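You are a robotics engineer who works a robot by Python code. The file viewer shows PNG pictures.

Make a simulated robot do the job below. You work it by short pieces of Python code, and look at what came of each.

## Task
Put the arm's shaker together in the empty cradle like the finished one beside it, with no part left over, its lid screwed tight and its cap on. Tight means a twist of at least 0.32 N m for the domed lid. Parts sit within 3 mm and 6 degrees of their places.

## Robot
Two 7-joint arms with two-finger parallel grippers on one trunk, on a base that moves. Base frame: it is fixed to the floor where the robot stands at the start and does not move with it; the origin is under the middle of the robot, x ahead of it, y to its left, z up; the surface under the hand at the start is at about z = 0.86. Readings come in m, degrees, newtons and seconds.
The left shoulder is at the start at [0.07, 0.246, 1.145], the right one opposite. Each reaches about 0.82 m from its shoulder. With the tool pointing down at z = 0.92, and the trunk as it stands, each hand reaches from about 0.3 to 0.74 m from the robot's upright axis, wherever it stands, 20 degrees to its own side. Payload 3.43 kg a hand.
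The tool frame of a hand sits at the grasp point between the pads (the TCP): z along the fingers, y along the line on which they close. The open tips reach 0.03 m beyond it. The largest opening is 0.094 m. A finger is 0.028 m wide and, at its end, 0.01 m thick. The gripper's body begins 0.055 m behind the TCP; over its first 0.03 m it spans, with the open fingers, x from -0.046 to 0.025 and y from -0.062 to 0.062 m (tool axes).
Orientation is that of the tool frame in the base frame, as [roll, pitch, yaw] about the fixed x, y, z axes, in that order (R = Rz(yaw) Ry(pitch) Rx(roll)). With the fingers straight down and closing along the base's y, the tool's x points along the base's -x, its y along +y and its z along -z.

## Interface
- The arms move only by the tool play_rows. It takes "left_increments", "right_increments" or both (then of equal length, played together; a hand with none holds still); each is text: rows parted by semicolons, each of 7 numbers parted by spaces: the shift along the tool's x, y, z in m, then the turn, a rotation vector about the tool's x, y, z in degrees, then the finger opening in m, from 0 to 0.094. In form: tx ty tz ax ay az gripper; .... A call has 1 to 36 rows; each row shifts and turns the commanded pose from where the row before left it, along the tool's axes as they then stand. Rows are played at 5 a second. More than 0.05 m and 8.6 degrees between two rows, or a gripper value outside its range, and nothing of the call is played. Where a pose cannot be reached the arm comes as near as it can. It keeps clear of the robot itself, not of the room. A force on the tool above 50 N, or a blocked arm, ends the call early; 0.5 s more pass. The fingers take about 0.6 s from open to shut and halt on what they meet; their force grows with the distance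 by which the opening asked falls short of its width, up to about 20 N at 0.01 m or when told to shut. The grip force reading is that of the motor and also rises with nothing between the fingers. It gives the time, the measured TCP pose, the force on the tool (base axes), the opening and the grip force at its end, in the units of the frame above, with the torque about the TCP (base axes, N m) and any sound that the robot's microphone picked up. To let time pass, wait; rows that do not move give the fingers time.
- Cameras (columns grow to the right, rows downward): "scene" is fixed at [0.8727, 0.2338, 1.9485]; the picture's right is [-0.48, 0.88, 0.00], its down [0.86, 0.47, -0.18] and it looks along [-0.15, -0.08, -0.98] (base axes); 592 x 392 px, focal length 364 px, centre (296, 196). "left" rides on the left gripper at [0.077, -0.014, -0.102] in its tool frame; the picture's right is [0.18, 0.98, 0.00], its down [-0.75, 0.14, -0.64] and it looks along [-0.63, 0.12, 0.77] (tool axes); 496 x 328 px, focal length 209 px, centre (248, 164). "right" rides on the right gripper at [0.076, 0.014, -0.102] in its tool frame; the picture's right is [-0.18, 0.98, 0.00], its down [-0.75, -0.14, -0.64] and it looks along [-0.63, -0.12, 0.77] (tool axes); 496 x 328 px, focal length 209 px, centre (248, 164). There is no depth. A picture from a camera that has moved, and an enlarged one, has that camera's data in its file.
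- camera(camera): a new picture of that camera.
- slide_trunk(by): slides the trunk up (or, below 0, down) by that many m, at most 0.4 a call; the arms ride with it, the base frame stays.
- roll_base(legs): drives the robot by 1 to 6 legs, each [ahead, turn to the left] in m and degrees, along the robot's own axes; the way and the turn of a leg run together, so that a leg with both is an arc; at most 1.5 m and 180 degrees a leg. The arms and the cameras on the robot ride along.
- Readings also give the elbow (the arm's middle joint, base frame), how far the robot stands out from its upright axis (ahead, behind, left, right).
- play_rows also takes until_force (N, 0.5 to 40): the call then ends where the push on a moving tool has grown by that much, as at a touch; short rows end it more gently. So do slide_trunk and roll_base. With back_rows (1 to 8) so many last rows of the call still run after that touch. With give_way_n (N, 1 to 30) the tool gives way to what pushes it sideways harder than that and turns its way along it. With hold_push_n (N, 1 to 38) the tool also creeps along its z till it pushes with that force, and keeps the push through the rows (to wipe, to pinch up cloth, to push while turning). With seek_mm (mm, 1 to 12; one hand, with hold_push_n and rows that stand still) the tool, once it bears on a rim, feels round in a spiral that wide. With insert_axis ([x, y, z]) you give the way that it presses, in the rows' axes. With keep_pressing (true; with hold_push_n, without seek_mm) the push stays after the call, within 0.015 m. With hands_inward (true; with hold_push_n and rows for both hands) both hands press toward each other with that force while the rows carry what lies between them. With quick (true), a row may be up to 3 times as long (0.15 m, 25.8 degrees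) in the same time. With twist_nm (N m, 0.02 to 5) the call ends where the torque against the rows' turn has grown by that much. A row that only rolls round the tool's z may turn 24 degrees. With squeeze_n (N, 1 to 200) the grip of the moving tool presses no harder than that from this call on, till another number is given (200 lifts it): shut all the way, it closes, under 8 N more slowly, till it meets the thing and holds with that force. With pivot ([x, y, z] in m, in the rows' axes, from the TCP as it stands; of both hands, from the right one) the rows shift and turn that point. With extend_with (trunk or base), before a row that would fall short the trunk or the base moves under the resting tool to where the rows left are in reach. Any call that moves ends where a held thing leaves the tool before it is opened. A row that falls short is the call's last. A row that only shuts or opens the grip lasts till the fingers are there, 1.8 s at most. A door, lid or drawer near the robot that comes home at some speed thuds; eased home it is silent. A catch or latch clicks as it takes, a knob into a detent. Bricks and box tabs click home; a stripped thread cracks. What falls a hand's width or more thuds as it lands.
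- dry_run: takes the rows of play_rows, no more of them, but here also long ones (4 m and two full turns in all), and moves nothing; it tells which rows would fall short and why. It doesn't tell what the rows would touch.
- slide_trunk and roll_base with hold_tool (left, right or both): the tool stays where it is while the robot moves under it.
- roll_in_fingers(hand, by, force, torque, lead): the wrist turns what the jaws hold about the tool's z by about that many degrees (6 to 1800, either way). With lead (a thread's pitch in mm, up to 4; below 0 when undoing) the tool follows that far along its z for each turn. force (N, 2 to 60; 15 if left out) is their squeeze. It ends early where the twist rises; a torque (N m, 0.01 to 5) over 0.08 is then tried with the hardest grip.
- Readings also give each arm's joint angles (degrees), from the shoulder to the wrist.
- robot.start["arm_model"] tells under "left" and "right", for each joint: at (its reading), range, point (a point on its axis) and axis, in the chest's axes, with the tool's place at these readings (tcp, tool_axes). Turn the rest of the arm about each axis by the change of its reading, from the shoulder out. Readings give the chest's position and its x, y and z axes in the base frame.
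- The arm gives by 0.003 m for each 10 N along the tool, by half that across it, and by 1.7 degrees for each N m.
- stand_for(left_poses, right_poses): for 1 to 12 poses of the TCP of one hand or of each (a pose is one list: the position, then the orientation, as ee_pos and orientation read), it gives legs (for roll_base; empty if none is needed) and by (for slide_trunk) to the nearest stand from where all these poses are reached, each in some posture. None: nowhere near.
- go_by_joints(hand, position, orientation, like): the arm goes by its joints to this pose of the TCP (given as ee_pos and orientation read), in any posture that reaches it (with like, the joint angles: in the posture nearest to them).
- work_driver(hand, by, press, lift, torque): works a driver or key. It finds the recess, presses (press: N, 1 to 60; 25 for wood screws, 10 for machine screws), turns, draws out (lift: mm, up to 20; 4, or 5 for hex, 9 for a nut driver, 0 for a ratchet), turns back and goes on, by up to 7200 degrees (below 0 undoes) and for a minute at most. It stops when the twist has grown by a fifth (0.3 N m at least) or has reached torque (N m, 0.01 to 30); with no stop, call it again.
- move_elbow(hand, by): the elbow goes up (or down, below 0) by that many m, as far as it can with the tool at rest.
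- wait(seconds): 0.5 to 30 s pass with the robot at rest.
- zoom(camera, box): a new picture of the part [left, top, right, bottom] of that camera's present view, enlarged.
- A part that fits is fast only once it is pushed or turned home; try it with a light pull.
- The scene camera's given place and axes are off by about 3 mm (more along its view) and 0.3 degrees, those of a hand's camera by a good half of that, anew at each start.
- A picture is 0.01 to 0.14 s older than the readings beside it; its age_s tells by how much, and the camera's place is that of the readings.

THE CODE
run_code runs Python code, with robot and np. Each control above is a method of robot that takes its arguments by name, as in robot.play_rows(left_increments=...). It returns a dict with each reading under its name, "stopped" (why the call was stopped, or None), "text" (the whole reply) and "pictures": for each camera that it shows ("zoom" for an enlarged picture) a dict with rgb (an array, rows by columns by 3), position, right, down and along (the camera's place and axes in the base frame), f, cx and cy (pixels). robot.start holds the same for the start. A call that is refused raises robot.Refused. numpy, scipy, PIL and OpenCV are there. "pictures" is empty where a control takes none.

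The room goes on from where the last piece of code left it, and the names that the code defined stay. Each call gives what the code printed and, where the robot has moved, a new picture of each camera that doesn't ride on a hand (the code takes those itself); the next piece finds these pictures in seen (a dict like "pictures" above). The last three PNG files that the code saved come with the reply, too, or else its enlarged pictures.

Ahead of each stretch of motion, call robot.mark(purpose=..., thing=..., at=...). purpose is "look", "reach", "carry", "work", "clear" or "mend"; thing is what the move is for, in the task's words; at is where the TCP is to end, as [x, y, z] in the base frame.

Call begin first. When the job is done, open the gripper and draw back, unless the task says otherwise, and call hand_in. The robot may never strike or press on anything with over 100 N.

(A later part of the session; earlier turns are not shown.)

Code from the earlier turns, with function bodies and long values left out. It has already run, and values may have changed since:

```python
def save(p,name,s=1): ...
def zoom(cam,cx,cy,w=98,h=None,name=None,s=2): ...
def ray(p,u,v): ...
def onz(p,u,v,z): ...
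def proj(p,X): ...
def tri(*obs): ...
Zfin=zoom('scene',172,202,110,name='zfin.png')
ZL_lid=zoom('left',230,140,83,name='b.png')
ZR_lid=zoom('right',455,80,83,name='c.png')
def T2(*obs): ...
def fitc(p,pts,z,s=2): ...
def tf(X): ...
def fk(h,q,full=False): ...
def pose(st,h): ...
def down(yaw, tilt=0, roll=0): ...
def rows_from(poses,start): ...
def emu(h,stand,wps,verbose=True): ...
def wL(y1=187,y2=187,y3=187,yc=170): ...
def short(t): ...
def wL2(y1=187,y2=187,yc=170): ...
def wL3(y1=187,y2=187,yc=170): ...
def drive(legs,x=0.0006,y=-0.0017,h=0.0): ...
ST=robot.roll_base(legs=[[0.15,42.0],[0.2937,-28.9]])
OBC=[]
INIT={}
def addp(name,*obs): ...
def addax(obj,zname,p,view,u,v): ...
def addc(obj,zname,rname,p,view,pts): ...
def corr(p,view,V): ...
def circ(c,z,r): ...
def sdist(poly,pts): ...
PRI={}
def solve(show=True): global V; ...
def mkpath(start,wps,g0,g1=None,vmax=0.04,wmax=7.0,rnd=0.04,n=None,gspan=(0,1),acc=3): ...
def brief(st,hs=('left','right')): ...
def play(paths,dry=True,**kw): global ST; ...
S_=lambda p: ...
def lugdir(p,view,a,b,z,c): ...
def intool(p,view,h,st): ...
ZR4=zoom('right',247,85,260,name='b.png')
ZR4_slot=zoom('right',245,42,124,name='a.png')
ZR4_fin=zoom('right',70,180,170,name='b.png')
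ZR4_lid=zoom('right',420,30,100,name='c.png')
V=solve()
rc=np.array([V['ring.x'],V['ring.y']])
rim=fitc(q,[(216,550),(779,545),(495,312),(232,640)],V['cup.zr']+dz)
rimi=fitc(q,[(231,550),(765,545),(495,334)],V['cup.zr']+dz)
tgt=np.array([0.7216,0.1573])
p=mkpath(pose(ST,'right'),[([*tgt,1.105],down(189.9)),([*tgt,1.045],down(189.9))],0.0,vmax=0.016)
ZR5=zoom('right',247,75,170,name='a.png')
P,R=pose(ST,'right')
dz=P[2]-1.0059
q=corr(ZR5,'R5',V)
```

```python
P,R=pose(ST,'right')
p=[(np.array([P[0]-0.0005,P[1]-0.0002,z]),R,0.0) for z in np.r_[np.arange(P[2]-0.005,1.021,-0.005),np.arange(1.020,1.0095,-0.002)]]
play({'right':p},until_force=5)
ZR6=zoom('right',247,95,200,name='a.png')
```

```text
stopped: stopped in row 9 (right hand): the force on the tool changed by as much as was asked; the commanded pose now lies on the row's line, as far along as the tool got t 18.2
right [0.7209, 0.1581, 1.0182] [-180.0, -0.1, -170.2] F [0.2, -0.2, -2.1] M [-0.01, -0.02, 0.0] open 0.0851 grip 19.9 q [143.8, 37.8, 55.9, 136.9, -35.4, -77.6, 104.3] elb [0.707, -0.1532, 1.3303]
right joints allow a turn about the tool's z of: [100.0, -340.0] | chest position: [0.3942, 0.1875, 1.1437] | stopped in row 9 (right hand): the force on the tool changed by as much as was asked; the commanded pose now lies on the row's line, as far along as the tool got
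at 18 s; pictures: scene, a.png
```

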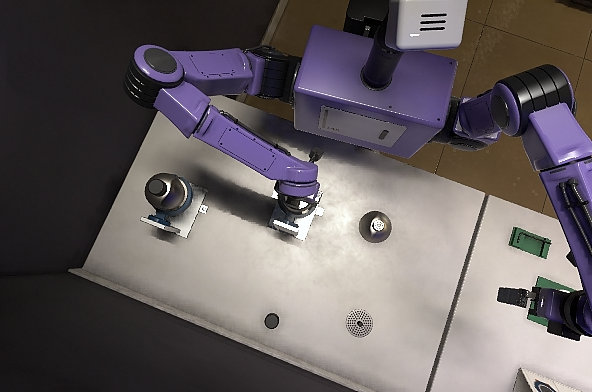

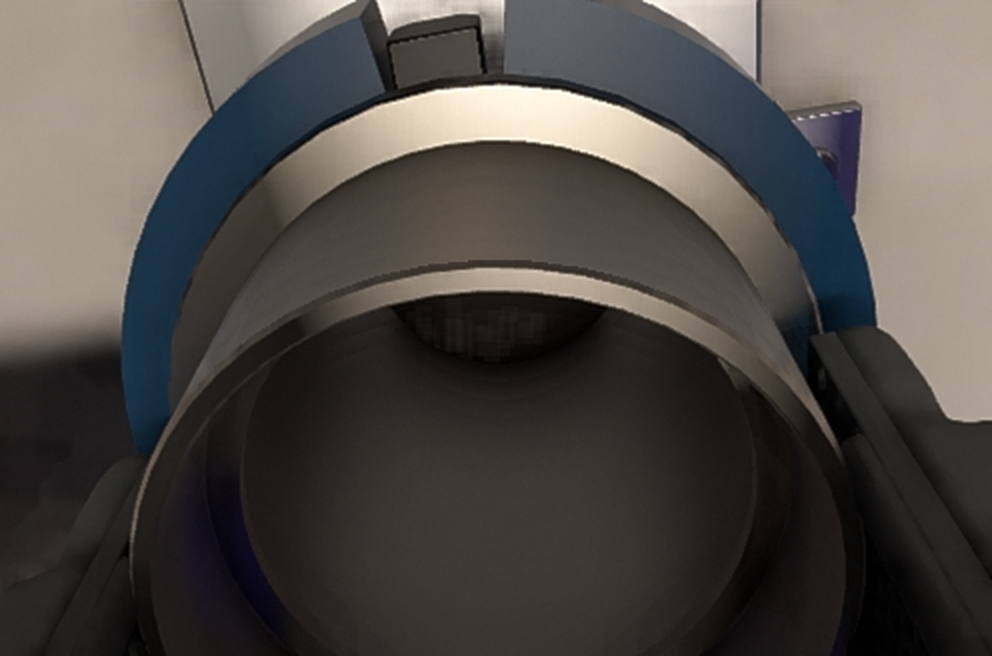

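```python
P,R=pose(ST,'right')
park=[0.89,0.01,1.17]
robot.mark(purpose='clear',thing='shaker cup',at=park)
P1=P+[0,0,-0.0007]
p=[(P1,R,0.094)]*2+mkpath((P1,R),[([P[0],P[1],1.125],R),(park,down(200))],0.094,vmax=0.032,rnd=0.035)
print(np.array([q[0] for q in p]))
play({'right':p})
Zc2=zoom('scene',297,200,90,name='a.png')
```

```text
[[0.7209 0.1581 1.0175]
 [0.7209 0.1581 1.0175]
 [0.7209 0.1581 1.0244]
 [0.7209 0.1581 1.0411]
 [0.7209 0.1581 1.0677]
 [0.7212 0.1579 1.097 ]
 [0.728  0.1519 1.119 ]
 [0.7441 0.1378 1.1311]
 [0.7658 0.1188 1.1369]
 [0.7876 0.0997 1.1427]
 [0.8094 0.0806 1.1485]
 [0.8312 0.0615 1.1543]
 [0.853  0.0424 1.1601]
 [0.8726 0.0253 1.1654]
 [0.8849 0.0145 1.1686]
 [0.89   0.01   1.17  ]]
stopped: None t 21.8
right [0.8906, 0.0099, 1.1696] [-179.9, 0.0, -159.9] F [0.0, -0.5, -0.6] M [0.0, 0.01, 0.02] open 0.0938 grip 0.1 q [151.6, 56.2, 51.7, 104.2, -14.6, -122.2, 74.5] elb [0.6702, -0.2334, 1.2927]
right joints allow a turn about the tool's z of: [110.0, -280.0] | chest position: [0.3941, 0.1873, 1.1439]
at 22 s; pictures: scene, a.png
```

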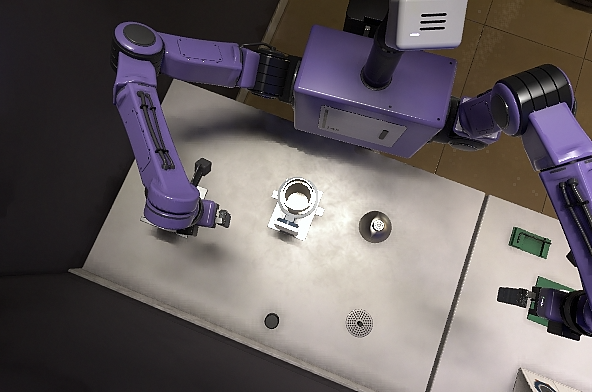

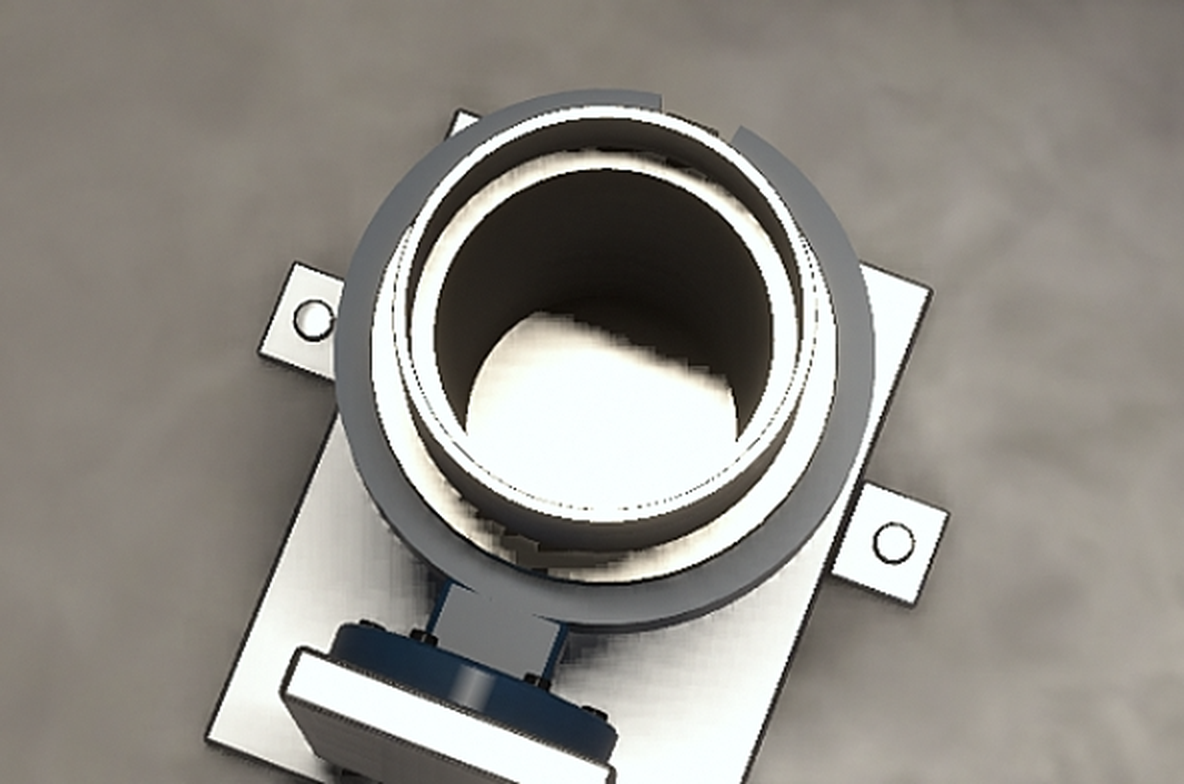

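```python
sc=np.array([V['str.x'],V['str.y']]); lc=np.array([V['lid.x'],V['lid.y']])
def dry(h,wps): return robot.dry_run(**{h+'_increments':rows_from([(p,R,0.05) for p,R in wps],pose(ST,h))})['text']
print(dry('left',[([*sc,1.0],down(187)),([*sc,0.9],down(187)),([0.92,0.46,0.97],down(187)),([0.78,0.33,1.10],down(180)),([*rc,1.10],down(175)),([*rc,1.03],down(175)),([*rc,1.10],down(175)),([*lc,1.05],down(187)),([*lc,0.935],down(187)),([*lc,1.1],down(187)),([*rc,1.13],down(200)),([*rc,1.08],down(200)),([*rc,1.08],down(120))]))
robot.mark(purpose='reach',thing='strainer',at=[*sc,0.899])
p=mkpath(pose(ST,'left'),[([*sc,1.0],down(187)),([*sc,0.94],down(187))],0.094,0.036,vmax=0.04,rnd=0.04)
print(len(p))
play({'left':p})
L2=robot.camera(camera='left')['pictures']['left']; save(L2,'a.png',2)
u,v=proj(L2,[*sc,0.87]); ZL2_str=zoom('left',u,v,150,name='b.png')
```

```text
every row is in reach
14
stopped: None t 25.2
left [0.9391, 0.4776, 0.9396] [-179.6, -0.3, -173.2] F [-0.5, 0.0, 0.2] M [0.03, 0.03, -0.01] open 0.036 grip 0.1 q [129.1, -13.0, -0.9, 74.5, 28.6, -64.1, 14.0] elb [0.6556, 0.4355, 1.2995]
left joints allow a turn about the tool's z of: [230.0, -50.0] | chest position: [0.3963, 0.1867, 1.1461]
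at 25 s; pictures: scene, a.png, b.png
```

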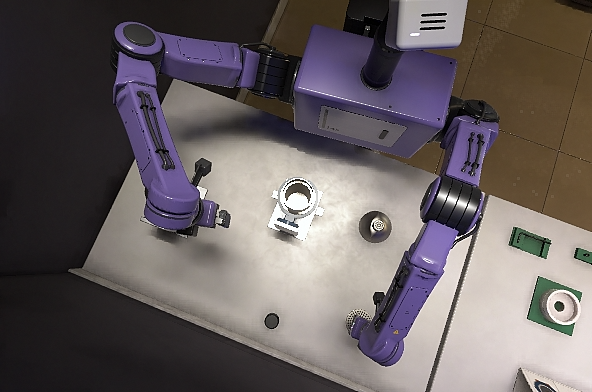

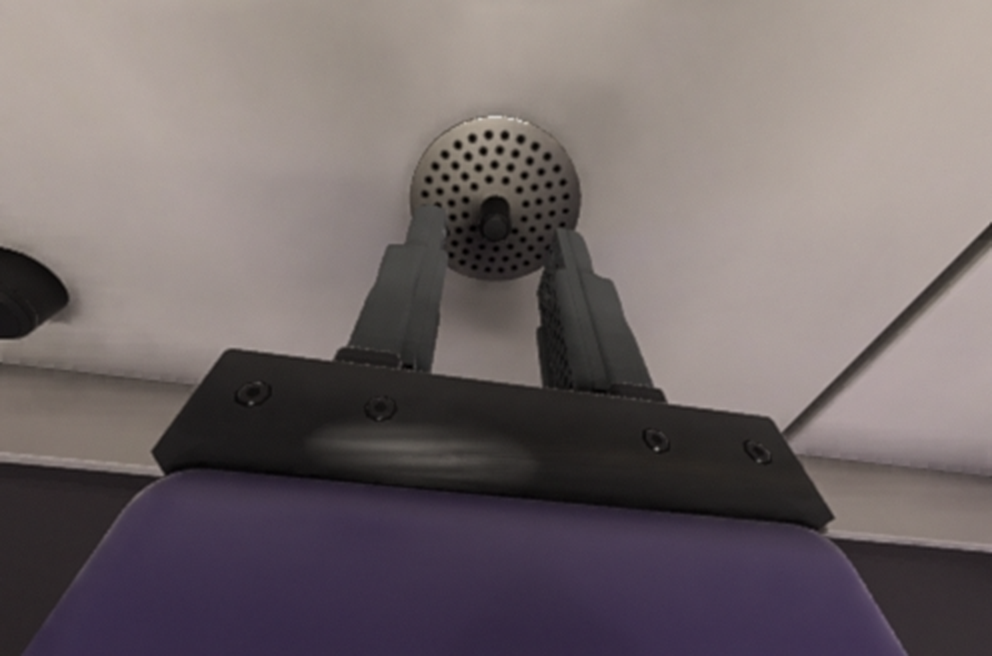

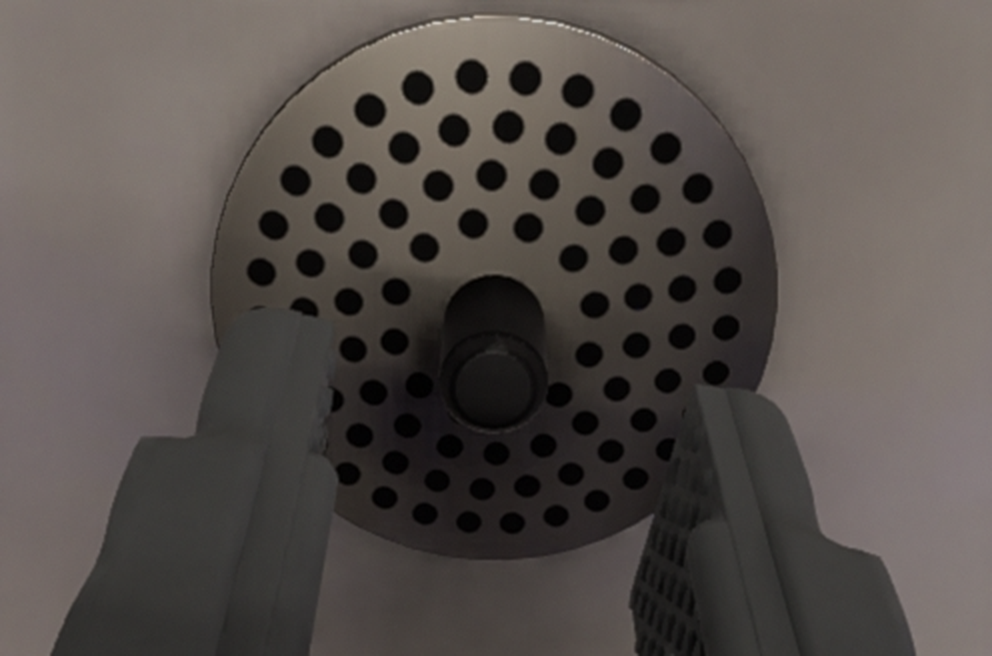

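```python
addax('str','str.zk',ZL2_str,'L2',493,390)
addc('str','str.zd','str.r',ZL2_str,'L2',[(212,285),(777,290),(495,17),(497,559),(300,92),(690,92)])
INIT.update({'c2.x':0.72,'c2.y':0.158,'c2.zr':1.023,'c2.zl':0.996})
addc('c2','c2.zr','cup.rr',Zc2,'S',[(393,315),(605,104),(817,315),(605,522)])
addc('c2','c2.zl','cup.rl',Zc2,'S',[(436,335),(605,169),(773,335)])
PRI['c2.zr']=(1.0235,0.0015); PRI['c2.zl']=(0.997,0.002)
V=solve()
q=intool(ZL2_str,'L2','left',ST)
for uv in [(333,319),(697,385),(630,605)]: print(onz(q,uv[0]/2,uv[1]/2,0.029))
```

```text
code18:52: RuntimeWarning: invalid value encountered in sqrt
  sd=dict(zip(keys,np.sqrt(np.diag(np.linalg.pinv(r.jac.T@r.jac)))))
big ('L0', 'lid', 'lid.zsk', 'lid.rsk') [-0.1 -2.4  2.5 -0.2  0.1]
big ('R0', 'lid', 'lid.zsk', 'lid.rsk') [-0.5 -1.5  0.1  2.8  0.1]
big ('S', 'lid', 'table', 'lid.rb') [-0.1 -2.2]
big ('L1', 'cap', 'cap.zt', 'cap.rt') [-0.3  0.7  0.3  0.6  2.1]
big ('L1', 'cap', 'table', 'cap.r') [-0.7  0.2 -2. ]
big ('S', 'cup', 'cup.zf', 'cup.rf') [-0.  -1.  -0.5  1.4  4.7]
big ('S', 'cup', 'cup.zl', 'cup.rl') [-0.2 -0.3  4.4  0.3]
big ('R1', 'cup', 'cup.zl', 'cup.rl') [-0.3  1.1 -7.1]
big ('R2', 'cup', 'cup.zf', 'cup.rf') [-0.2 -0.2 -0.1  2.1 -1.  -0.2]
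big ('R2', 'cap', 'cap.zt', 'cap.rt') [-1.2  0.8  0.9  2.5  1.2]
big ('R4', 'lid', 'table', 'lid.rb') [-1.   4.1]
big ('S', 'fin', 'fin.zb', 'lid.rb') [6.8 5.7]
so+.x 0.6637(1.0); so+.y 0.1597(1.0); so+.z 0.9731(1.5); si+.x 0.6763(1.0); si+.y 0.1592(1.0); si+.z 0.9732(1.5); so-.x 0.6660(1.0); so-.y 0.1418(1.0); so-.z 0.9739(1.5); si-.x 0.6781(1.0); si-.y 0.1453(1.0); si-.z 0.9737(1.6); lid.x 0.6741(1.1); lid.y 0.3946(1.0); lid.ztop 0.9235(1.3); lid.zsk 0.8852(1.4); lid.rsk 0.0459(0.1); lid.rb 0.0478(0.3); table 0.8621(1.4); str.x 0.9416(1.1); str.y 0.4788(1.1); str.zk 0.8839(1.4); str.zd 0.8649(1.4); str.r 0.0385(0.1); cap.x 1.0545(1.2); cap.y 0.2556(1.0); cap.zt 0.8884(1.4); cap.rt 0.0178(0.1); cap.r 0.0203(0.2); cup.x 1.0031(1.1); cup.y 0.0504(1.0); cup.zr 1.0115(1.4); cup.rr 0.0422(0.1); cup.zf 0.9664(1.5); cup.rf 0.0488(0.2); cup.zl 0.9855(1.4); cup.rl 0.0349(0.2); cup.rli 0.0394(0.2); ring.x 0.7208(1.0); ring.y 0.1579(1.0); ring.z 0.9734(1.3); ring.ro 0.0568(0.1); ring.ri 0.0445(0.2); camS0 0.0034(2.0); camS1 0.0007(1.9); camS2 -0.0087(1.5); camS3 0.0000(1.7); camS4 -0.0030(1.8); camS5 -0.0005(1.0); camL0 -0.0002(1.1); camL1 0.0001(1.1); camL2 -0.0012(1.2); camL3 0.0012(1.7); camL4 -0.0008(1.5); camL5 -0.0011(1.4); camR0 -0.0001(0.9); camR1 0.0002(1.1); camR2 0.0026(1.2); camR3 -0.0006(1.4); camR4 -0.0011(1.2); camR5 0.0007(1.3); cup.rri 0.0400(0.2); lid.zn 0.9035(1.4); lid.rn 0.0158(0.3); lid.rt 0.0363(nan); fin.x 0.8815(1.1); fin.y -0.1538(1.1); fin.zc 1.0780(1.4); fin.zcb 1.0516(1.4); fin.zsk 1.0335(1.4); fin.zb 1.0099(1.5); c2.x 0.7209(1.1); c2.y 0.1576(1.0); c2.zr 1.0238(1.4); c2.zl 0.9964(1.7)
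[ 0.0147 -0.0186  0.029 ]
[0.0145 0.0197 0.029 ]
[-0.0143  0.0198  0.029 ]
at 25 s; pictures: none, as the robot has not moved
```

```python
INIT.pop('lid.rt',None)
sc=np.array([V['str.x'],V['str.y']-0.0004])
robot.mark(purpose='reach',thing='strainer',at=[*sc,0.898])
p=mkpath(pose(ST,'left'),[([*sc,0.898],down(187))],0.036,0.03,vmax=0.012)
p+=[(p[-1][0],p[-1][1],0.0)]
play({'left':p})
ZL3=zoom('left',248,140,190,name='a.png')
```

```text
stopped: None t 27.5
left [0.9423, 0.48, 0.8982] [179.6, 0.4, -173.2] F [0.1, -0.7, 0.9] M [-0.04, -0.01, 0.0] open 0.0125 grip 20.3 q [123.9, -12.7, -0.7, 73.0, 25.2, -58.9, 13.7] elb [0.6663, 0.4376, 1.278]
left joints allow a turn about the tool's z of: [230.0, -60.0] | chest position: [0.3963, 0.1868, 1.1463]
at 28 s; pictures: scene, a.png
```

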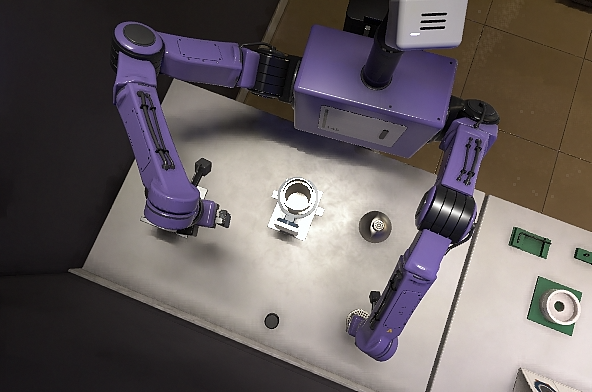

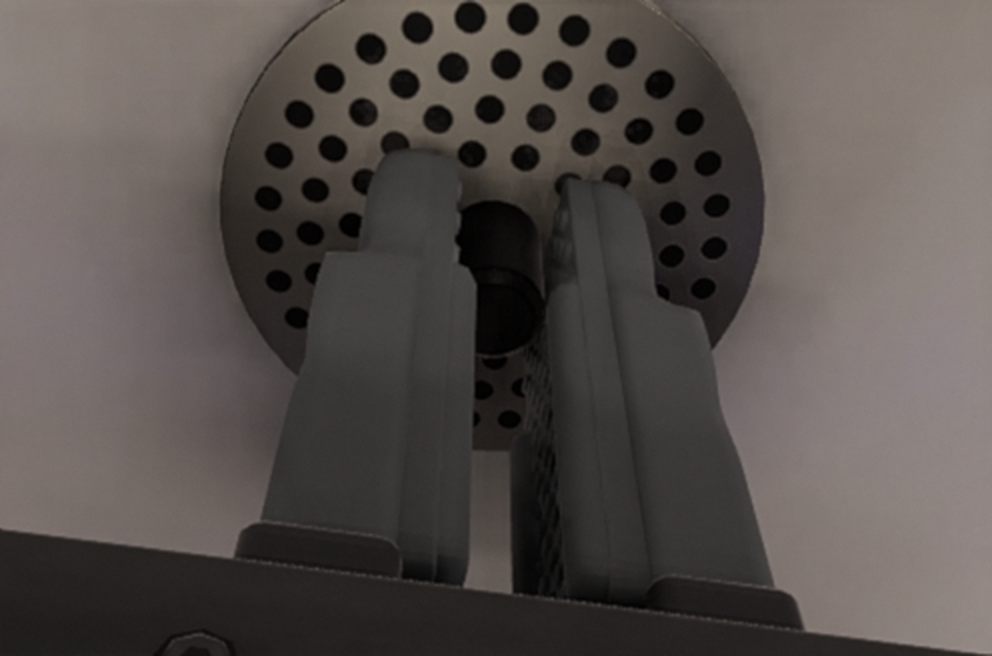

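```python
CMD={'left':pose(ST,'left'),'right':pose(ST,'right')}
def play(paths,dry=True,**kw):
    global ST
    args={h+'_increments':rows_from(p,CMD[h]) for h,p in paths.items()}
    if dry:
        t=robot.dry_run(**args)['text']
        if not t.startswith('every'): print('DRY:',t); raise RuntimeError('not in reach')
    ST=robot.play_rows(**args,**kw); brief(ST,list(paths))
    for h,p in paths.items():
        CMD[h]=pose(ST,h) if (ST.get('stopped') or 'hold_push_n' in kw or 'give_way_n' in kw) else (np.array(p[-1][0]),p[-1][1])
    return ST
c2=np.array([V['c2.x'],V['c2.y']])
Pg,Rg=pose(ST,'left'); zs_grasp=Pg[2]
robot.mark(purpose='carry',thing='strainer',at=[*c2,1.033])
p=mkpath(CMD['left'],[([0.938,0.477,0.95],down(187)),([0.79,0.33,1.10],down(178)),([*c2,1.105],down(170)),([*c2,1.085],down(170))],0.0,vmax=0.036,rnd=0.05)
print(len(p)); print(np.array([q[0] for q in p]))
play({'left':p})
L4=robot.camera(camera='left')['pictures']['left']; save(L4,'a.png',2)
ZL4=zoom('left',248,110,190,name='b.png')
```

```text
17
[[0.9416 0.4795 0.9065]
 [0.9399 0.4783 0.9266]
 [0.9316 0.4705 0.9539]
 [0.9124 0.4516 0.976 ]
 [0.8918 0.4311 0.9968]
 [0.8712 0.4107 1.0177]
 [0.8506 0.3902 1.0386]
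 [0.83   0.3697 1.0594]
 [0.8097 0.3488 1.0796]
 [0.7916 0.324  1.0936]
 [0.7761 0.2947 1.1006]
 [0.7627 0.2618 1.102 ]
 [0.7494 0.2286 1.1029]
 [0.7361 0.1954 1.1039]
 [0.7241 0.1656 1.1047]
 [0.7209 0.1576 1.0933]
 [0.7209 0.1576 1.085 ]]
stopped: None t 31.4
left [0.7235, 0.1541, 1.0866] [-179.9, 0.0, 170.3] F [-0.6, -0.3, -1.4] M [-0.02, -0.02, -0.03] open 0.0125 grip 20.0 q [155.6, -6.8, 62.8, 100.0, 0.6, -75.6, 69.2] elb [0.5498, 0.4138, 1.3956]
left joints allow a turn about the tool's z of: [320.0, -120.0] | chest position: [0.3957, 0.1875, 1.1439]
at 31 s; pictures: scene, a.png, b.png
```

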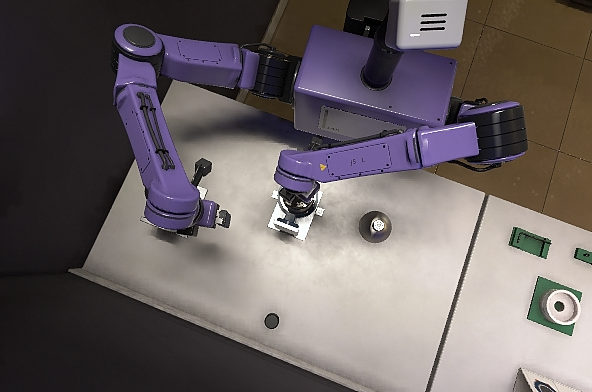

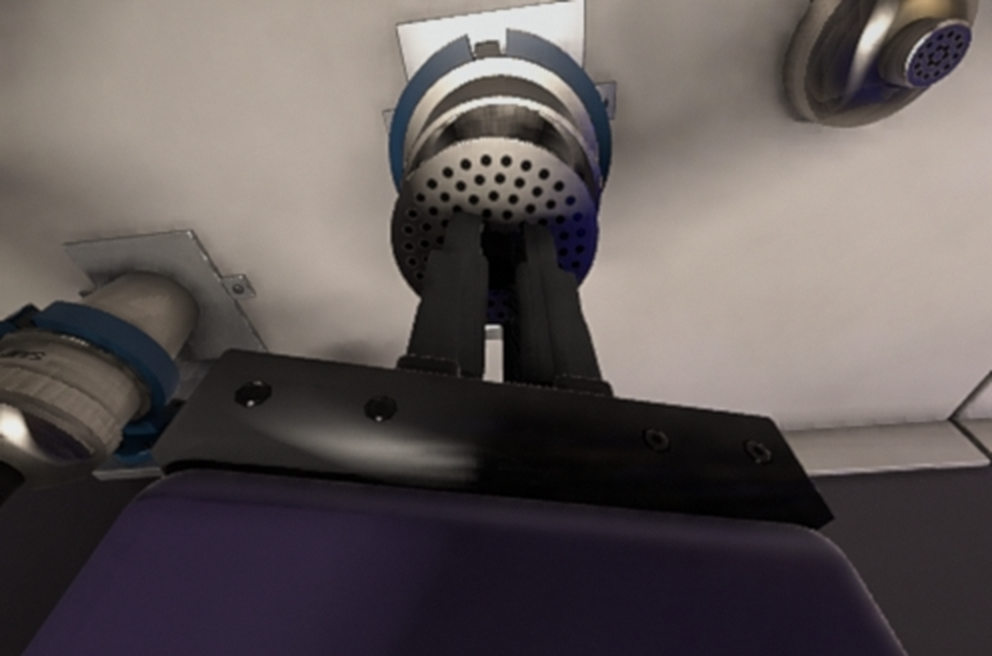

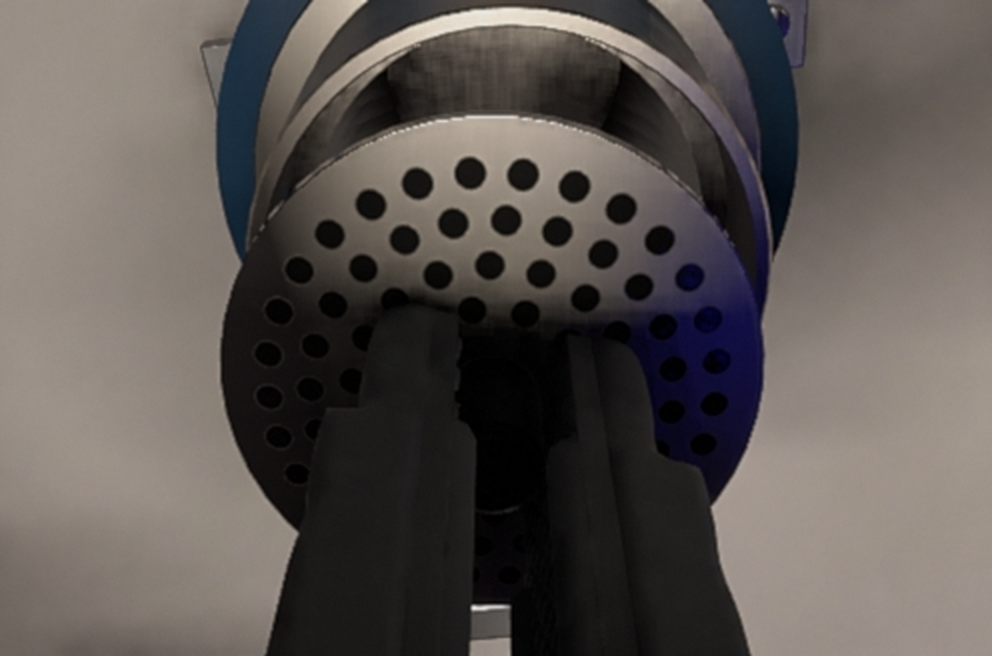

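```python
r=robot.camera(camera='left'); print(r['text'][:600])
ZL4b=zoom('left',250,62,130,name='a.png')
print(ZL4['position'],ZL4b['position'],L4['position'])
ZL4_lid=zoom('left',440,33,110,name='b.png')
```

```text
taken
[0.6467 0.1549 1.1885] [0.6467 0.1549 1.1885] [0.6467 0.1549 1.1885]
at 31 s; pictures: a.png, b.png
```

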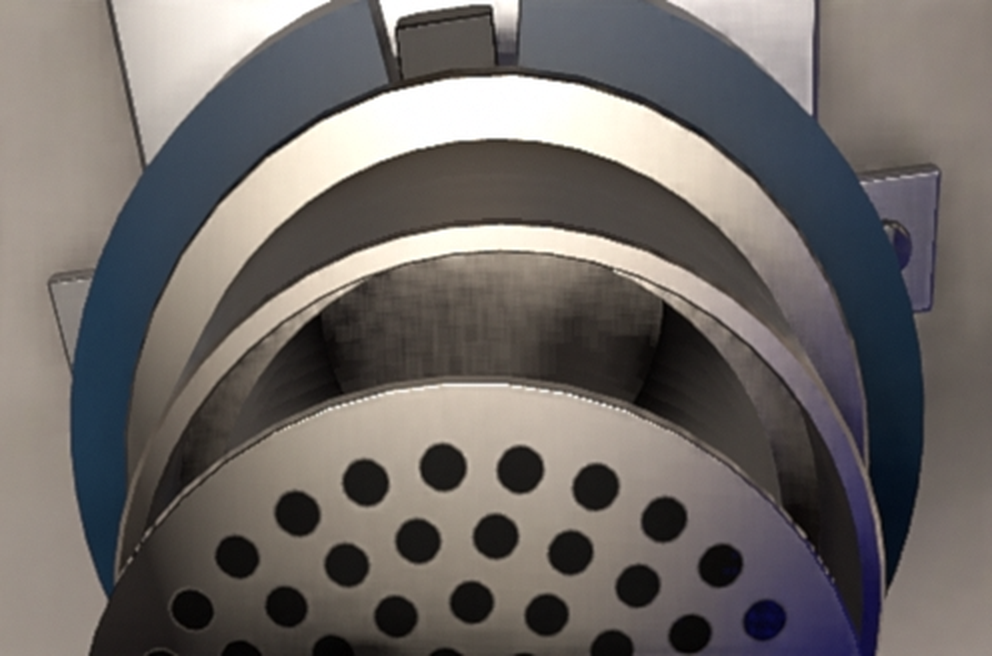

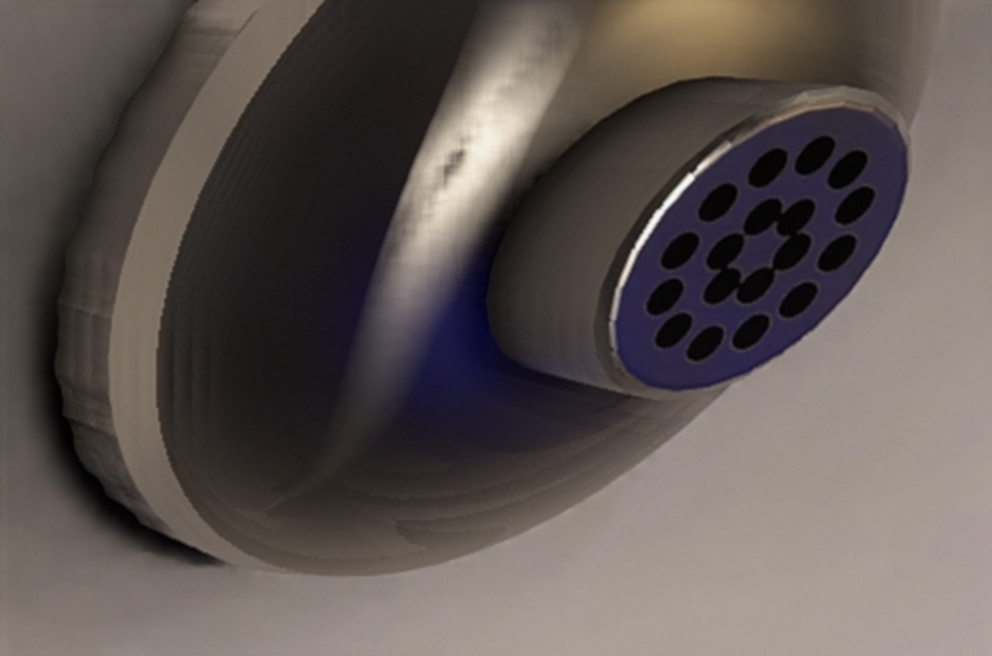

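```python
addc('c2','c2.zr','cup.rri',ZL4b,'L4',[(497,251),(300,307),(700,316),(190,420),(810,440),(862,620)])
addc('c2','c2.zr','cup.rr',ZL4b,'L4',[(497,223),(120,545),(884,590),(250,315),(750,316)])
addc('ring','ring.z','ring.ro',ZL4b,'L4',[(70,420),(924,410),(148,165),(820,125)])
INIT['c2.zf']=0.978
addc('c2','c2.zf','cup.rf',ZL4b,'L4',[(126,440),(868,440),(495,71),(250,165),(740,158)])
addp('p_screw',(ZL4b,'L4',890,245))
addax('lid','lid.ztop',ZL4_lid,'L4',758,251)
addc('lid','lid.zsk','lid.rsk',ZL4_lid,'L4',[(157,370),(322,0),(200,195),(205,510)])
addc('lid','lid.zn','lid.rn',ZL4_lid,'L4',[(487,300),(715,77),(590,130)])
OBC[:]=[o for o in OBC if not (o[1]=='S' and o[3]=='fin.zb')]
V=solve()
P,R=pose(ST,'left'); q=corr(ZL4,'L4',V)
zd=V['str.zd']+P[2]-zs_grasp
d=fitc(q,[(221,370),(765,370),(495,117),(300,525),(712,505),(490,605),(330,170),(660,170)],zd); print('disc',zd,d,P)
print('cup',V['c2.x'],V['c2.y'],V['c2.zr'])
```

```text
big ('S', 'lid', 'lid.zsk', 'lid.rsk') [ 0.2  2.  -0.1  0.1]
big ('L0', 'lid', 'lid.zsk', 'lid.rsk') [-0.  -2.3  2.5 -0.1  0.5]
big ('R0', 'lid', 'lid.zsk', 'lid.rsk') [-0.3 -1.4  0.3  3.   0.1]
big ('L1', 'cap', 'table', 'cap.r') [-0.8  0.1 -2.3]
big ('S', 'cup', 'cup.zf', 'cup.rf') [-0.1 -1.1 -0.5  1.3  4.7]
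big ('S', 'cup', 'cup.zl', 'cup.rl') [-0.1 -0.2  4.4  0.3]
big ('R1', 'cup', 'cup.zl', 'cup.rl') [-0.3  1.1 -7.2]
big ('R2', 'cap', 'cap.zt', 'cap.rt') [-1.1  0.8  0.8  2.5  1.3]
big ('R4', 'lid', 'table', 'lid.rb') [-0.8  4.3]
big ('L4', 'c2', 'c2.zr', 'cup.rri') [ 0.7  1.5 -2.7 -0.1 -5.2  0.6]
big ('L4', 'lid', 'lid.zsk', 'lid.rsk') [-0.1  0.8 -0.3 -2.6]
so+.x 0.6636(1.0); so+.y 0.1602(0.9); so+.z 0.9726(1.3); si+.x 0.6761(1.0); si+.y 0.1598(0.9); si+.z 0.9726(1.3); so-.x 0.6658(1.0); so-.y 0.1424(0.9); so-.z 0.9734(1.3); si-.x 0.6779(1.0); si-.y 0.1458(0.9); si-.z 0.9732(1.4); lid.x 0.6741(1.0); lid.y 0.3952(1.0); lid.ztop 0.9230(1.1); lid.zsk 0.8848(1.1); lid.rsk 0.0459(0.1); lid.rb 0.0475(0.3); table 0.8613(1.2); str.x 0.9417(1.1); str.y 0.4794(1.0); str.zk 0.8835(1.2); str.zd 0.8645(1.2); str.r 0.0386(0.1); cap.x 1.0545(1.2); cap.y 0.2560(1.0); cap.zt 0.8877(1.1); cap.rt 0.0178(0.1); cap.r 0.0203(0.2); cup.x 1.0028(1.1); cup.y 0.0508(1.0); cup.zr 1.0110(1.1); cup.rr 0.0421(0.1); cup.zf 0.9659(1.3); cup.rf 0.0489(0.1); cup.zl 0.9850(1.2); cup.rl 0.0349(0.2); cup.rli 0.0393(0.2); ring.x 0.7206(1.0); ring.y 0.1584(0.9); ring.z 0.9728(1.1); ring.ro 0.0569(0.1); ring.ri 0.0445(0.2); camS0 0.0029(1.8); camS1 0.0006(1.8); camS2 -0.0083(1.3); camS3 -0.0003(1.7); camS4 -0.0019(1.6); camS5 0.0000(1.0); camL0 -0.0002(0.9); camL1 0.0008(1.0); camL2 -0.0020(1.1); camL3 0.0012(1.6); camL4 0.0008(1.1); camL5 -0.0002(1.2); camR0 0.0003(0.9); camR1 -0.0003(1.0); camR2 0.0029(1.1); camR3 -0.0003(1.3); camR4 -0.0012(1.2); camR5 0.0014(1.2); cup.rri 0.0398(0.1); lid.zn 0.9027(1.1); lid.rn 0.0156(0.2); fin.x 0.8812(1.1); fin.y -0.1537(1.0); fin.zc 1.0772(1.2); fin.zcb 1.0508(1.2); fin.zsk 1.0325(1.2); fin.zb 1.0092(1.2); c2.x 0.7209(1.0); c2.y 0.1581(0.9); c2.zr 1.0234(1.0); c2.zl 0.9964(1.6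); c2.zf 0.9771(1.4)
disc 1.0528626530567817 (array([0.7228, 0.156 , 0.038 ]), np.float64(0.0005740282970234725)) [0.7235 0.1541 1.0866]
cup 0.7208581786335437 0.15812019166015676 1.0233941148194445
at 31 s; pictures: none, as the robot has not moved
```

```python
P,R=pose(ST,'left'); CMD['left']=(P,R)
t=P[:2]+[-0.0023,0.0022]
robot.mark(purpose='carry',thing='strainer',at=[*t,1.033])
zs=np.r_[np.arange(P[2]-0.005,1.040,-0.005),np.arange(1.039,1.027,-0.002)]
p=[(np.array([*(P[:2]+(t-P[:2])*min(1,(i+1)/2)),z]),R,0.0) for i,z in enumerate(zs)]
play({'left':p},until_force=3)
ZL5=zoom('left',248,130,220,name='a.png')
```

```text
stopped: stopped in row 14 (left hand): the force on the tool changed by as much as was asked; the commanded pose now lies on the row's line, as far along as the tool got t 34.7
left [0.7201, 0.1571, 1.0339] [-180.0, 0.0, 170.3] F [-1.0, -0.7, 1.8] M [-0.05, 0.03, 0.0] open 0.0125 grip 19.7 q [153.5, -9.9, 60.3, 104.2, -4.1, -65.7, 66.9] elb [0.5578, 0.4027, 1.3892]
left joints allow a turn about the tool's z of: [320.0, -50.0] | chest position: [0.3956, 0.1873, 1.1439] | stopped in row 14 (left hand): the force on the tool changed by as much as was asked; the commanded pose now lies on the row's line, as far along as the tool got
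at 35 s; pictures: scene, a.png
```

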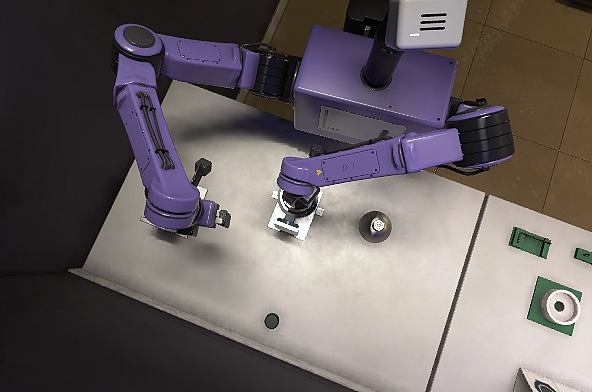

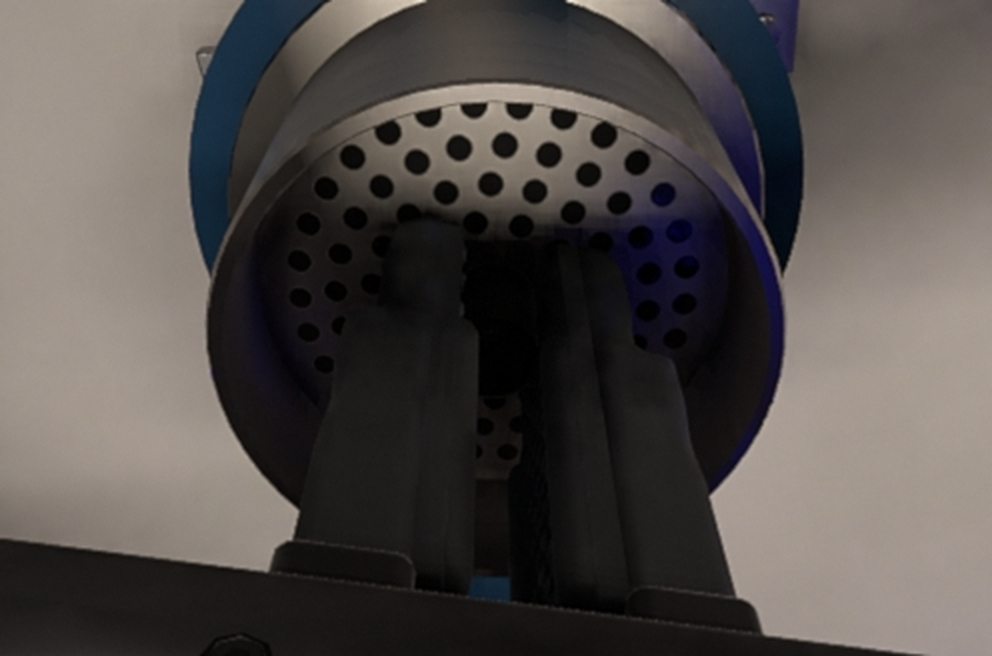

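```python
addc('c2','c2.zr','cup.rr',ZL5,'L5',[(206,325),(786,325),(497,83),(300,508),(712,492),(310,142),(680,140)])
addc('ring','ring.z','ring.ro',ZL5,'L5',[(190,165),(803,165),(243,0),(750,0)])
addc('c2','c2.zr','cup.rri',ZL5,'L5',[(497,102)])
OBC[:]=[o if not (o[1]=='L4' and o[4]=='cup.rri') else (*o[:5],o[5][:4]) for o in OBC]
V=solve(False); print({k:round(V[k],4) for k in V if k.startswith(('c2','lid'))})
P,R=CMD['left']; lc=np.array([V['lid.x'],V['lid.y']])
robot.mark(purpose='clear',thing='strainer',at=[P[0],P[1],1.09])
play({'left':[(P,R,0.026)]},dry=False)
robot.mark(purpose='reach',thing='domed lid',at=[*lc,0.934])
p=mkpath((P,R),[([P[0],P[1],1.10],R),([lc[0]+0.005,lc[1]-0.03,1.06],down(190)),([*lc,1.01],down(193)),([*lc,0.975],down(193))],0.026,0.056,vmax=0.034,rnd=0.035,gspan=(0.3,0.8))
print(len(p)); print(np.array([[*q[0],q[2]] for q in p]))
play({'left':p})
L6=robot.camera(camera='left')['pictures']['left']
u,v=proj(L6,[*lc,0.89]); ZL6=zoom('left',u,v,200,name='a.png')
Zc3=zoom('scene',297,200,90,name='b.png')
```

```text
{'lid.x': np.float64(0.6741), 'lid.y': np.float64(0.3957), 'lid.ztop': np.float64(0.9231), 'lid.zsk': np.float64(0.885), 'lid.rsk': np.float64(0.0459), 'lid.rb': np.float64(0.0475), 'lid.zn': np.float64(0.9029), 'lid.rn': np.float64(0.0156), 'c2.x': np.float64(0.7208), 'c2.y': np.float64(0.1586), 'c2.zr': np.float64(1.0233), 'c2.zl': np.float64(0.9965), 'c2.zf': np.float64(0.9771)}
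stopped: None t 35.2
left [0.7201, 0.1575, 1.0333] [-179.9, 0.0, 170.3] F [-0.7, 0.0, 0.1] M [0.03, -0.01, 0.02] open 0.0257 grip 0.1 q [153.5, -9.8, 60.3, 104.4, -4.1, -65.6, 66.9] elb [0.5578, 0.4027, 1.3892]
left_mean force: [-0.41, 0.2, 0.28] | right_mean force: [0.18, 0.1, -0.05] | left joints allow a turn about the tool's z of: [320.0, -50.0] | chest position: [0.3956, 0.1873, 1.1439]
14
[[0.7201 0.1571 1.0416 0.026 ]
 [0.7201 0.1571 1.0603 0.026 ]
 [0.7193 0.161  1.0852 0.026 ]
 [0.7156 0.18   1.0948 0.026 ]
 [0.7095 0.211  1.0897 0.0294]
 [0.7033 0.2428 1.0836 0.0337]
 [0.697  0.2746 1.0775 0.038 ]
 [0.6908 0.3064 1.0714 0.0423]
 [0.6845 0.3382 1.0653 0.0466]
 [0.6793 0.3656 1.0527 0.0509]
 [0.6759 0.3849 1.028  0.0551]
 [0.6742 0.3951 1.0012 0.056 ]
 [0.6741 0.3957 0.9827 0.056 ]
 [0.6741 0.3957 0.975  0.056 ]]
stopped: None t 38.5
left [0.6731, 0.3969, 0.974] [-179.8, -0.3, -167.0] F [0.0, 0.7, 0.0] M [-0.04, 0.01, 0.02] open 0.0553 grip 0.1 q [148.4, 38.2, 40.8, 140.2, -43.8, -66.4, 91.7] elb [0.5097, 0.6367, 1.336]
left joints allow a turn about the tool's z of: [320.0, -120.0] | chest position: [0.3956, 0.1875, 1.1441]
at 38 s; pictures: scene, a.png, b.png
```

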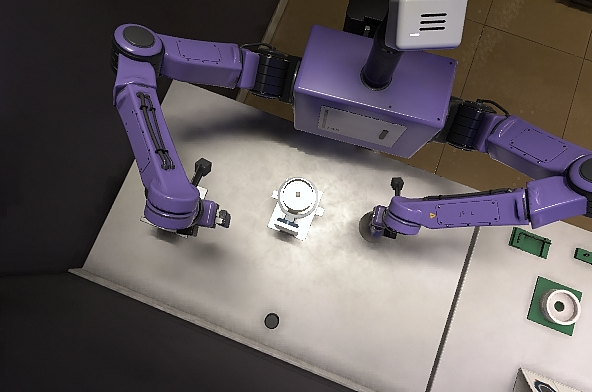

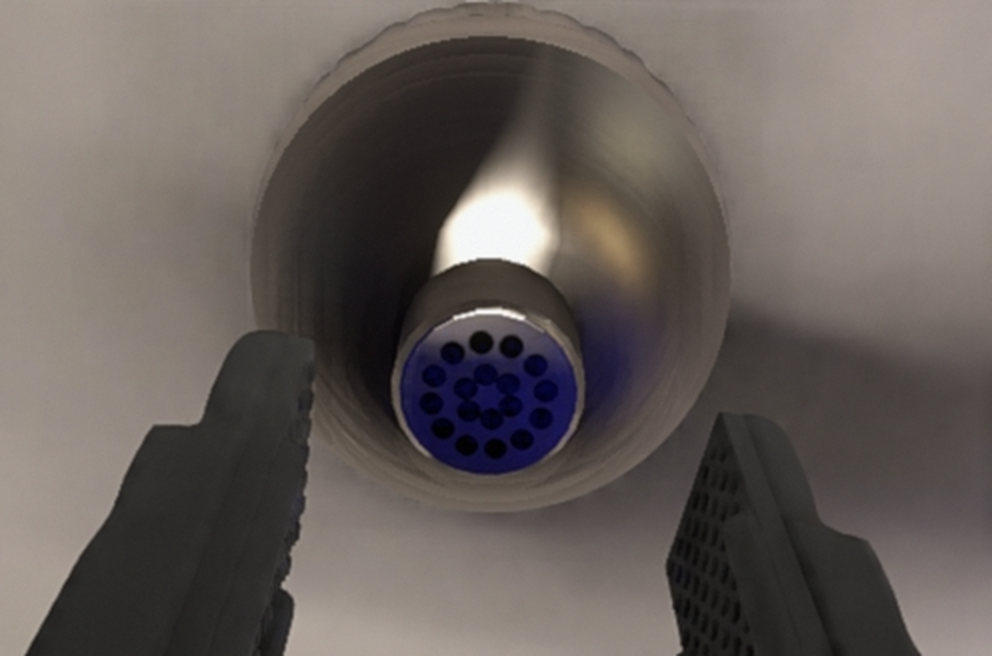

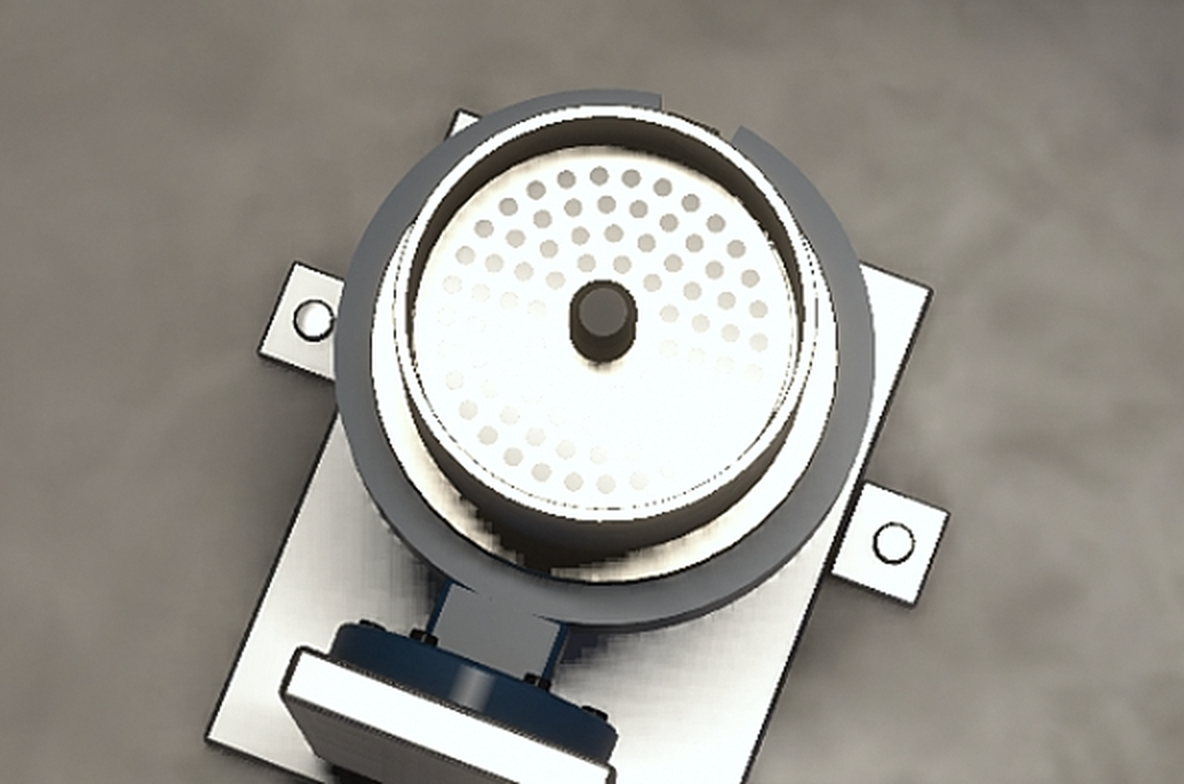

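```python
addax('lid','lid.ztop',ZL6,'L6',488,397)
addc('lid','lid.zsk','lid.rsk',ZL6,'L6',[(252,265),(731,265),(490,37),(495,512),(330,100),(650,100)])
addc('lid','lid.zn','lid.rn',ZL6,'L6',[(491,258),(440,274),(545,277)])
V=solve(False); print({k:round(V[k],4) for k in V if k.startswith(('c2','lid','table'))})
q=intool(ZL6,'L6','left',ST); P,R=pose(ST,'left')
print('spout in tool',onz(q,488/2,397/2,P[2]-V['lid.ztop']))
print('skirt in tool',fitc(q,[(252,265),(731,265),(490,37),(495,512)],P[2]-V['lid.zsk']))
for uv in [(313,341),(720,413),(667,563)]: print(onz(q,uv[0]/2,uv[1]/2,0.029))
print(R.inv().apply(np.array([V['lid.x'],V['lid.y'],V['lid.ztop']])-P))
```

```text
{'lid.x': np.float64(0.6742), 'lid.y': np.float64(0.395), 'lid.ztop': np.float64(0.923), 'lid.zsk': np.float64(0.885), 'lid.rsk': np.float64(0.0459), 'lid.rb': np.float64(0.0474), 'table': np.float64(0.8613), 'lid.zn': np.float64(0.9029), 'lid.rn': np.float64(0.0157), 'c2.x': np.float64(0.7211), 'c2.y': np.float64(0.158), 'c2.zr': np.float64(1.0232), 'c2.zl': np.float64(0.9966), 'c2.zf': np.float64(0.9768)}
spout in tool [-0.001  -0.0021  0.051 ]
skirt in tool (array([-0.0013, -0.0018,  0.0462]), np.float64(8.190302235226016e-05))
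[ 0.0137 -0.0288  0.029 ]
[0.0134 0.0297 0.029 ]
[-0.0135  0.0295  0.029 ]
[-0.001 -0.002  0.051]
at 38 s; pictures: none, as the robot has not moved
```

```python
P,R=pose(ST,'left'); CMD['left']=(P,CMD['left'][1])
lc=np.array([0.6742,0.3948])
robot.mark(purpose='reach',thing='domed lid',at=[*lc,0.9345])
p=mkpath(CMD['left'],[([*lc,0.9345],down(193))],0.056,0.046,vmax=0.012)
p+=[(p[-1][0],p[-1][1],0.0)]
play({'left':p})
ZL7=zoom('left',248,115,220,name='a.png')
```

```text
stopped: None t 40.9
left [0.6739, 0.3941, 0.9361] [-179.9, -0.1, -167.0] F [0.8, 0.4, 0.3] M [-0.01, 0.02, 0.02] open 0.0306 grip 20.1 q [142.7, 34.0, 38.3, 139.9, -53.4, -59.3, 94.3] elb [0.5404, 0.6288, 1.3278]
left joints allow a turn about the tool's z of: [290.0, -160.0] | chest position: [0.3955, 0.1874, 1.1437]
at 41 s; pictures: scene, a.png
```

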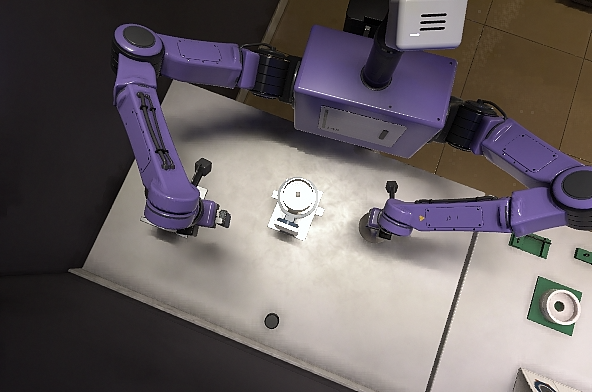

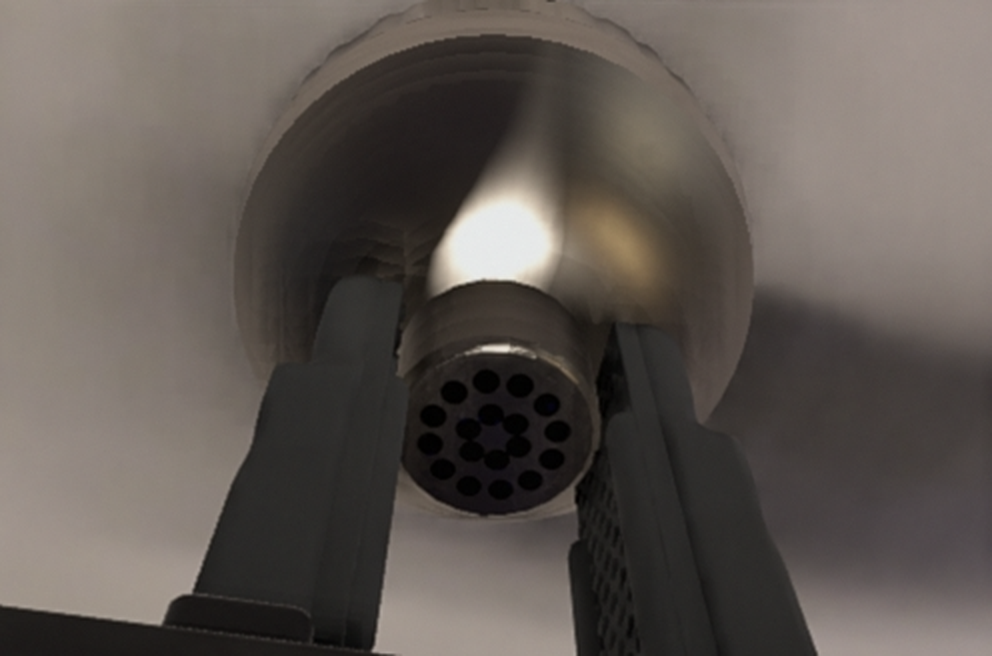

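```python
P,R=pose(ST,'left'); zl_grasp=P[2]; CMD['left']=(P,CMD['left'][1])
q=intool(ZL7,'L7','left',ST)
print('spout in tool',onz(q,494/2,437/2,P[2]-V['lid.ztop']))
print('skirt in tool',fitc(q,[(234,270),(753,270),(490,35),(495,518)],P[2]-V['lid.zsk']))
c2=np.array([V['c2.x'],V['c2.y']])
robot.mark(purpose='carry',thing='domed lid',at=[*c2,1.088])
p=mkpath(CMD['left'],[([0.678,0.39,1.02],down(193)),([0.70,0.29,1.145],down(196)),([*c2,1.15],down(200)),([*c2,1.132],down(200))],0.0,vmax=0.032,rnd=0.045)
print(len(p)); print(np.array([q[0] for q in p]))
play({'left':p})
ZL8=zoom('left',248,115,220,name='a.png')
ZL8b=zoom('left',248,55,150,name='b.png')
```

```text
spout in tool [0.0004 0.0007 0.0131]
skirt in tool (array([0.001 , 0.0005, 0.0457]), np.float64(0.00024053816124034594))
16
[[0.6742 0.3938 0.943 ]
 [0.6751 0.3929 0.9598]
 [0.6764 0.3914 0.9863]
 [0.6786 0.3853 1.0141]
 [0.6816 0.3732 1.0395]
 [0.6855 0.3558 1.0628]
 [0.6896 0.3374 1.0857]
 [0.6936 0.3191 1.1087]
 [0.6977 0.2991 1.1285]
 [0.7021 0.2756 1.1411]
 [0.7066 0.2485 1.1465]
 [0.7113 0.2193 1.1477]
 [0.716  0.19   1.1488]
 [0.7201 0.1639 1.1495]
 [0.7211 0.158  1.1389]
 [0.7211 0.158  1.132 ]]
stopped: None t 44.7
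left [0.7233, 0.1573, 1.1309] [-179.8, -0.2, -160.0] F [-0.3, -0.4, -1.0] M [-0.05, -0.03, 0.01] open 0.0306 grip 19.5 q [151.9, -1.6, 69.1, 96.6, -1.3, -86.7, 107.1] elb [0.5552, 0.4444, 1.3928]
left joints allow a turn about the tool's z of: [350.0, -80.0] | chest position: [0.3955, 0.187, 1.1439]
at 45 s; pictures: scene, a.png, b.png
```

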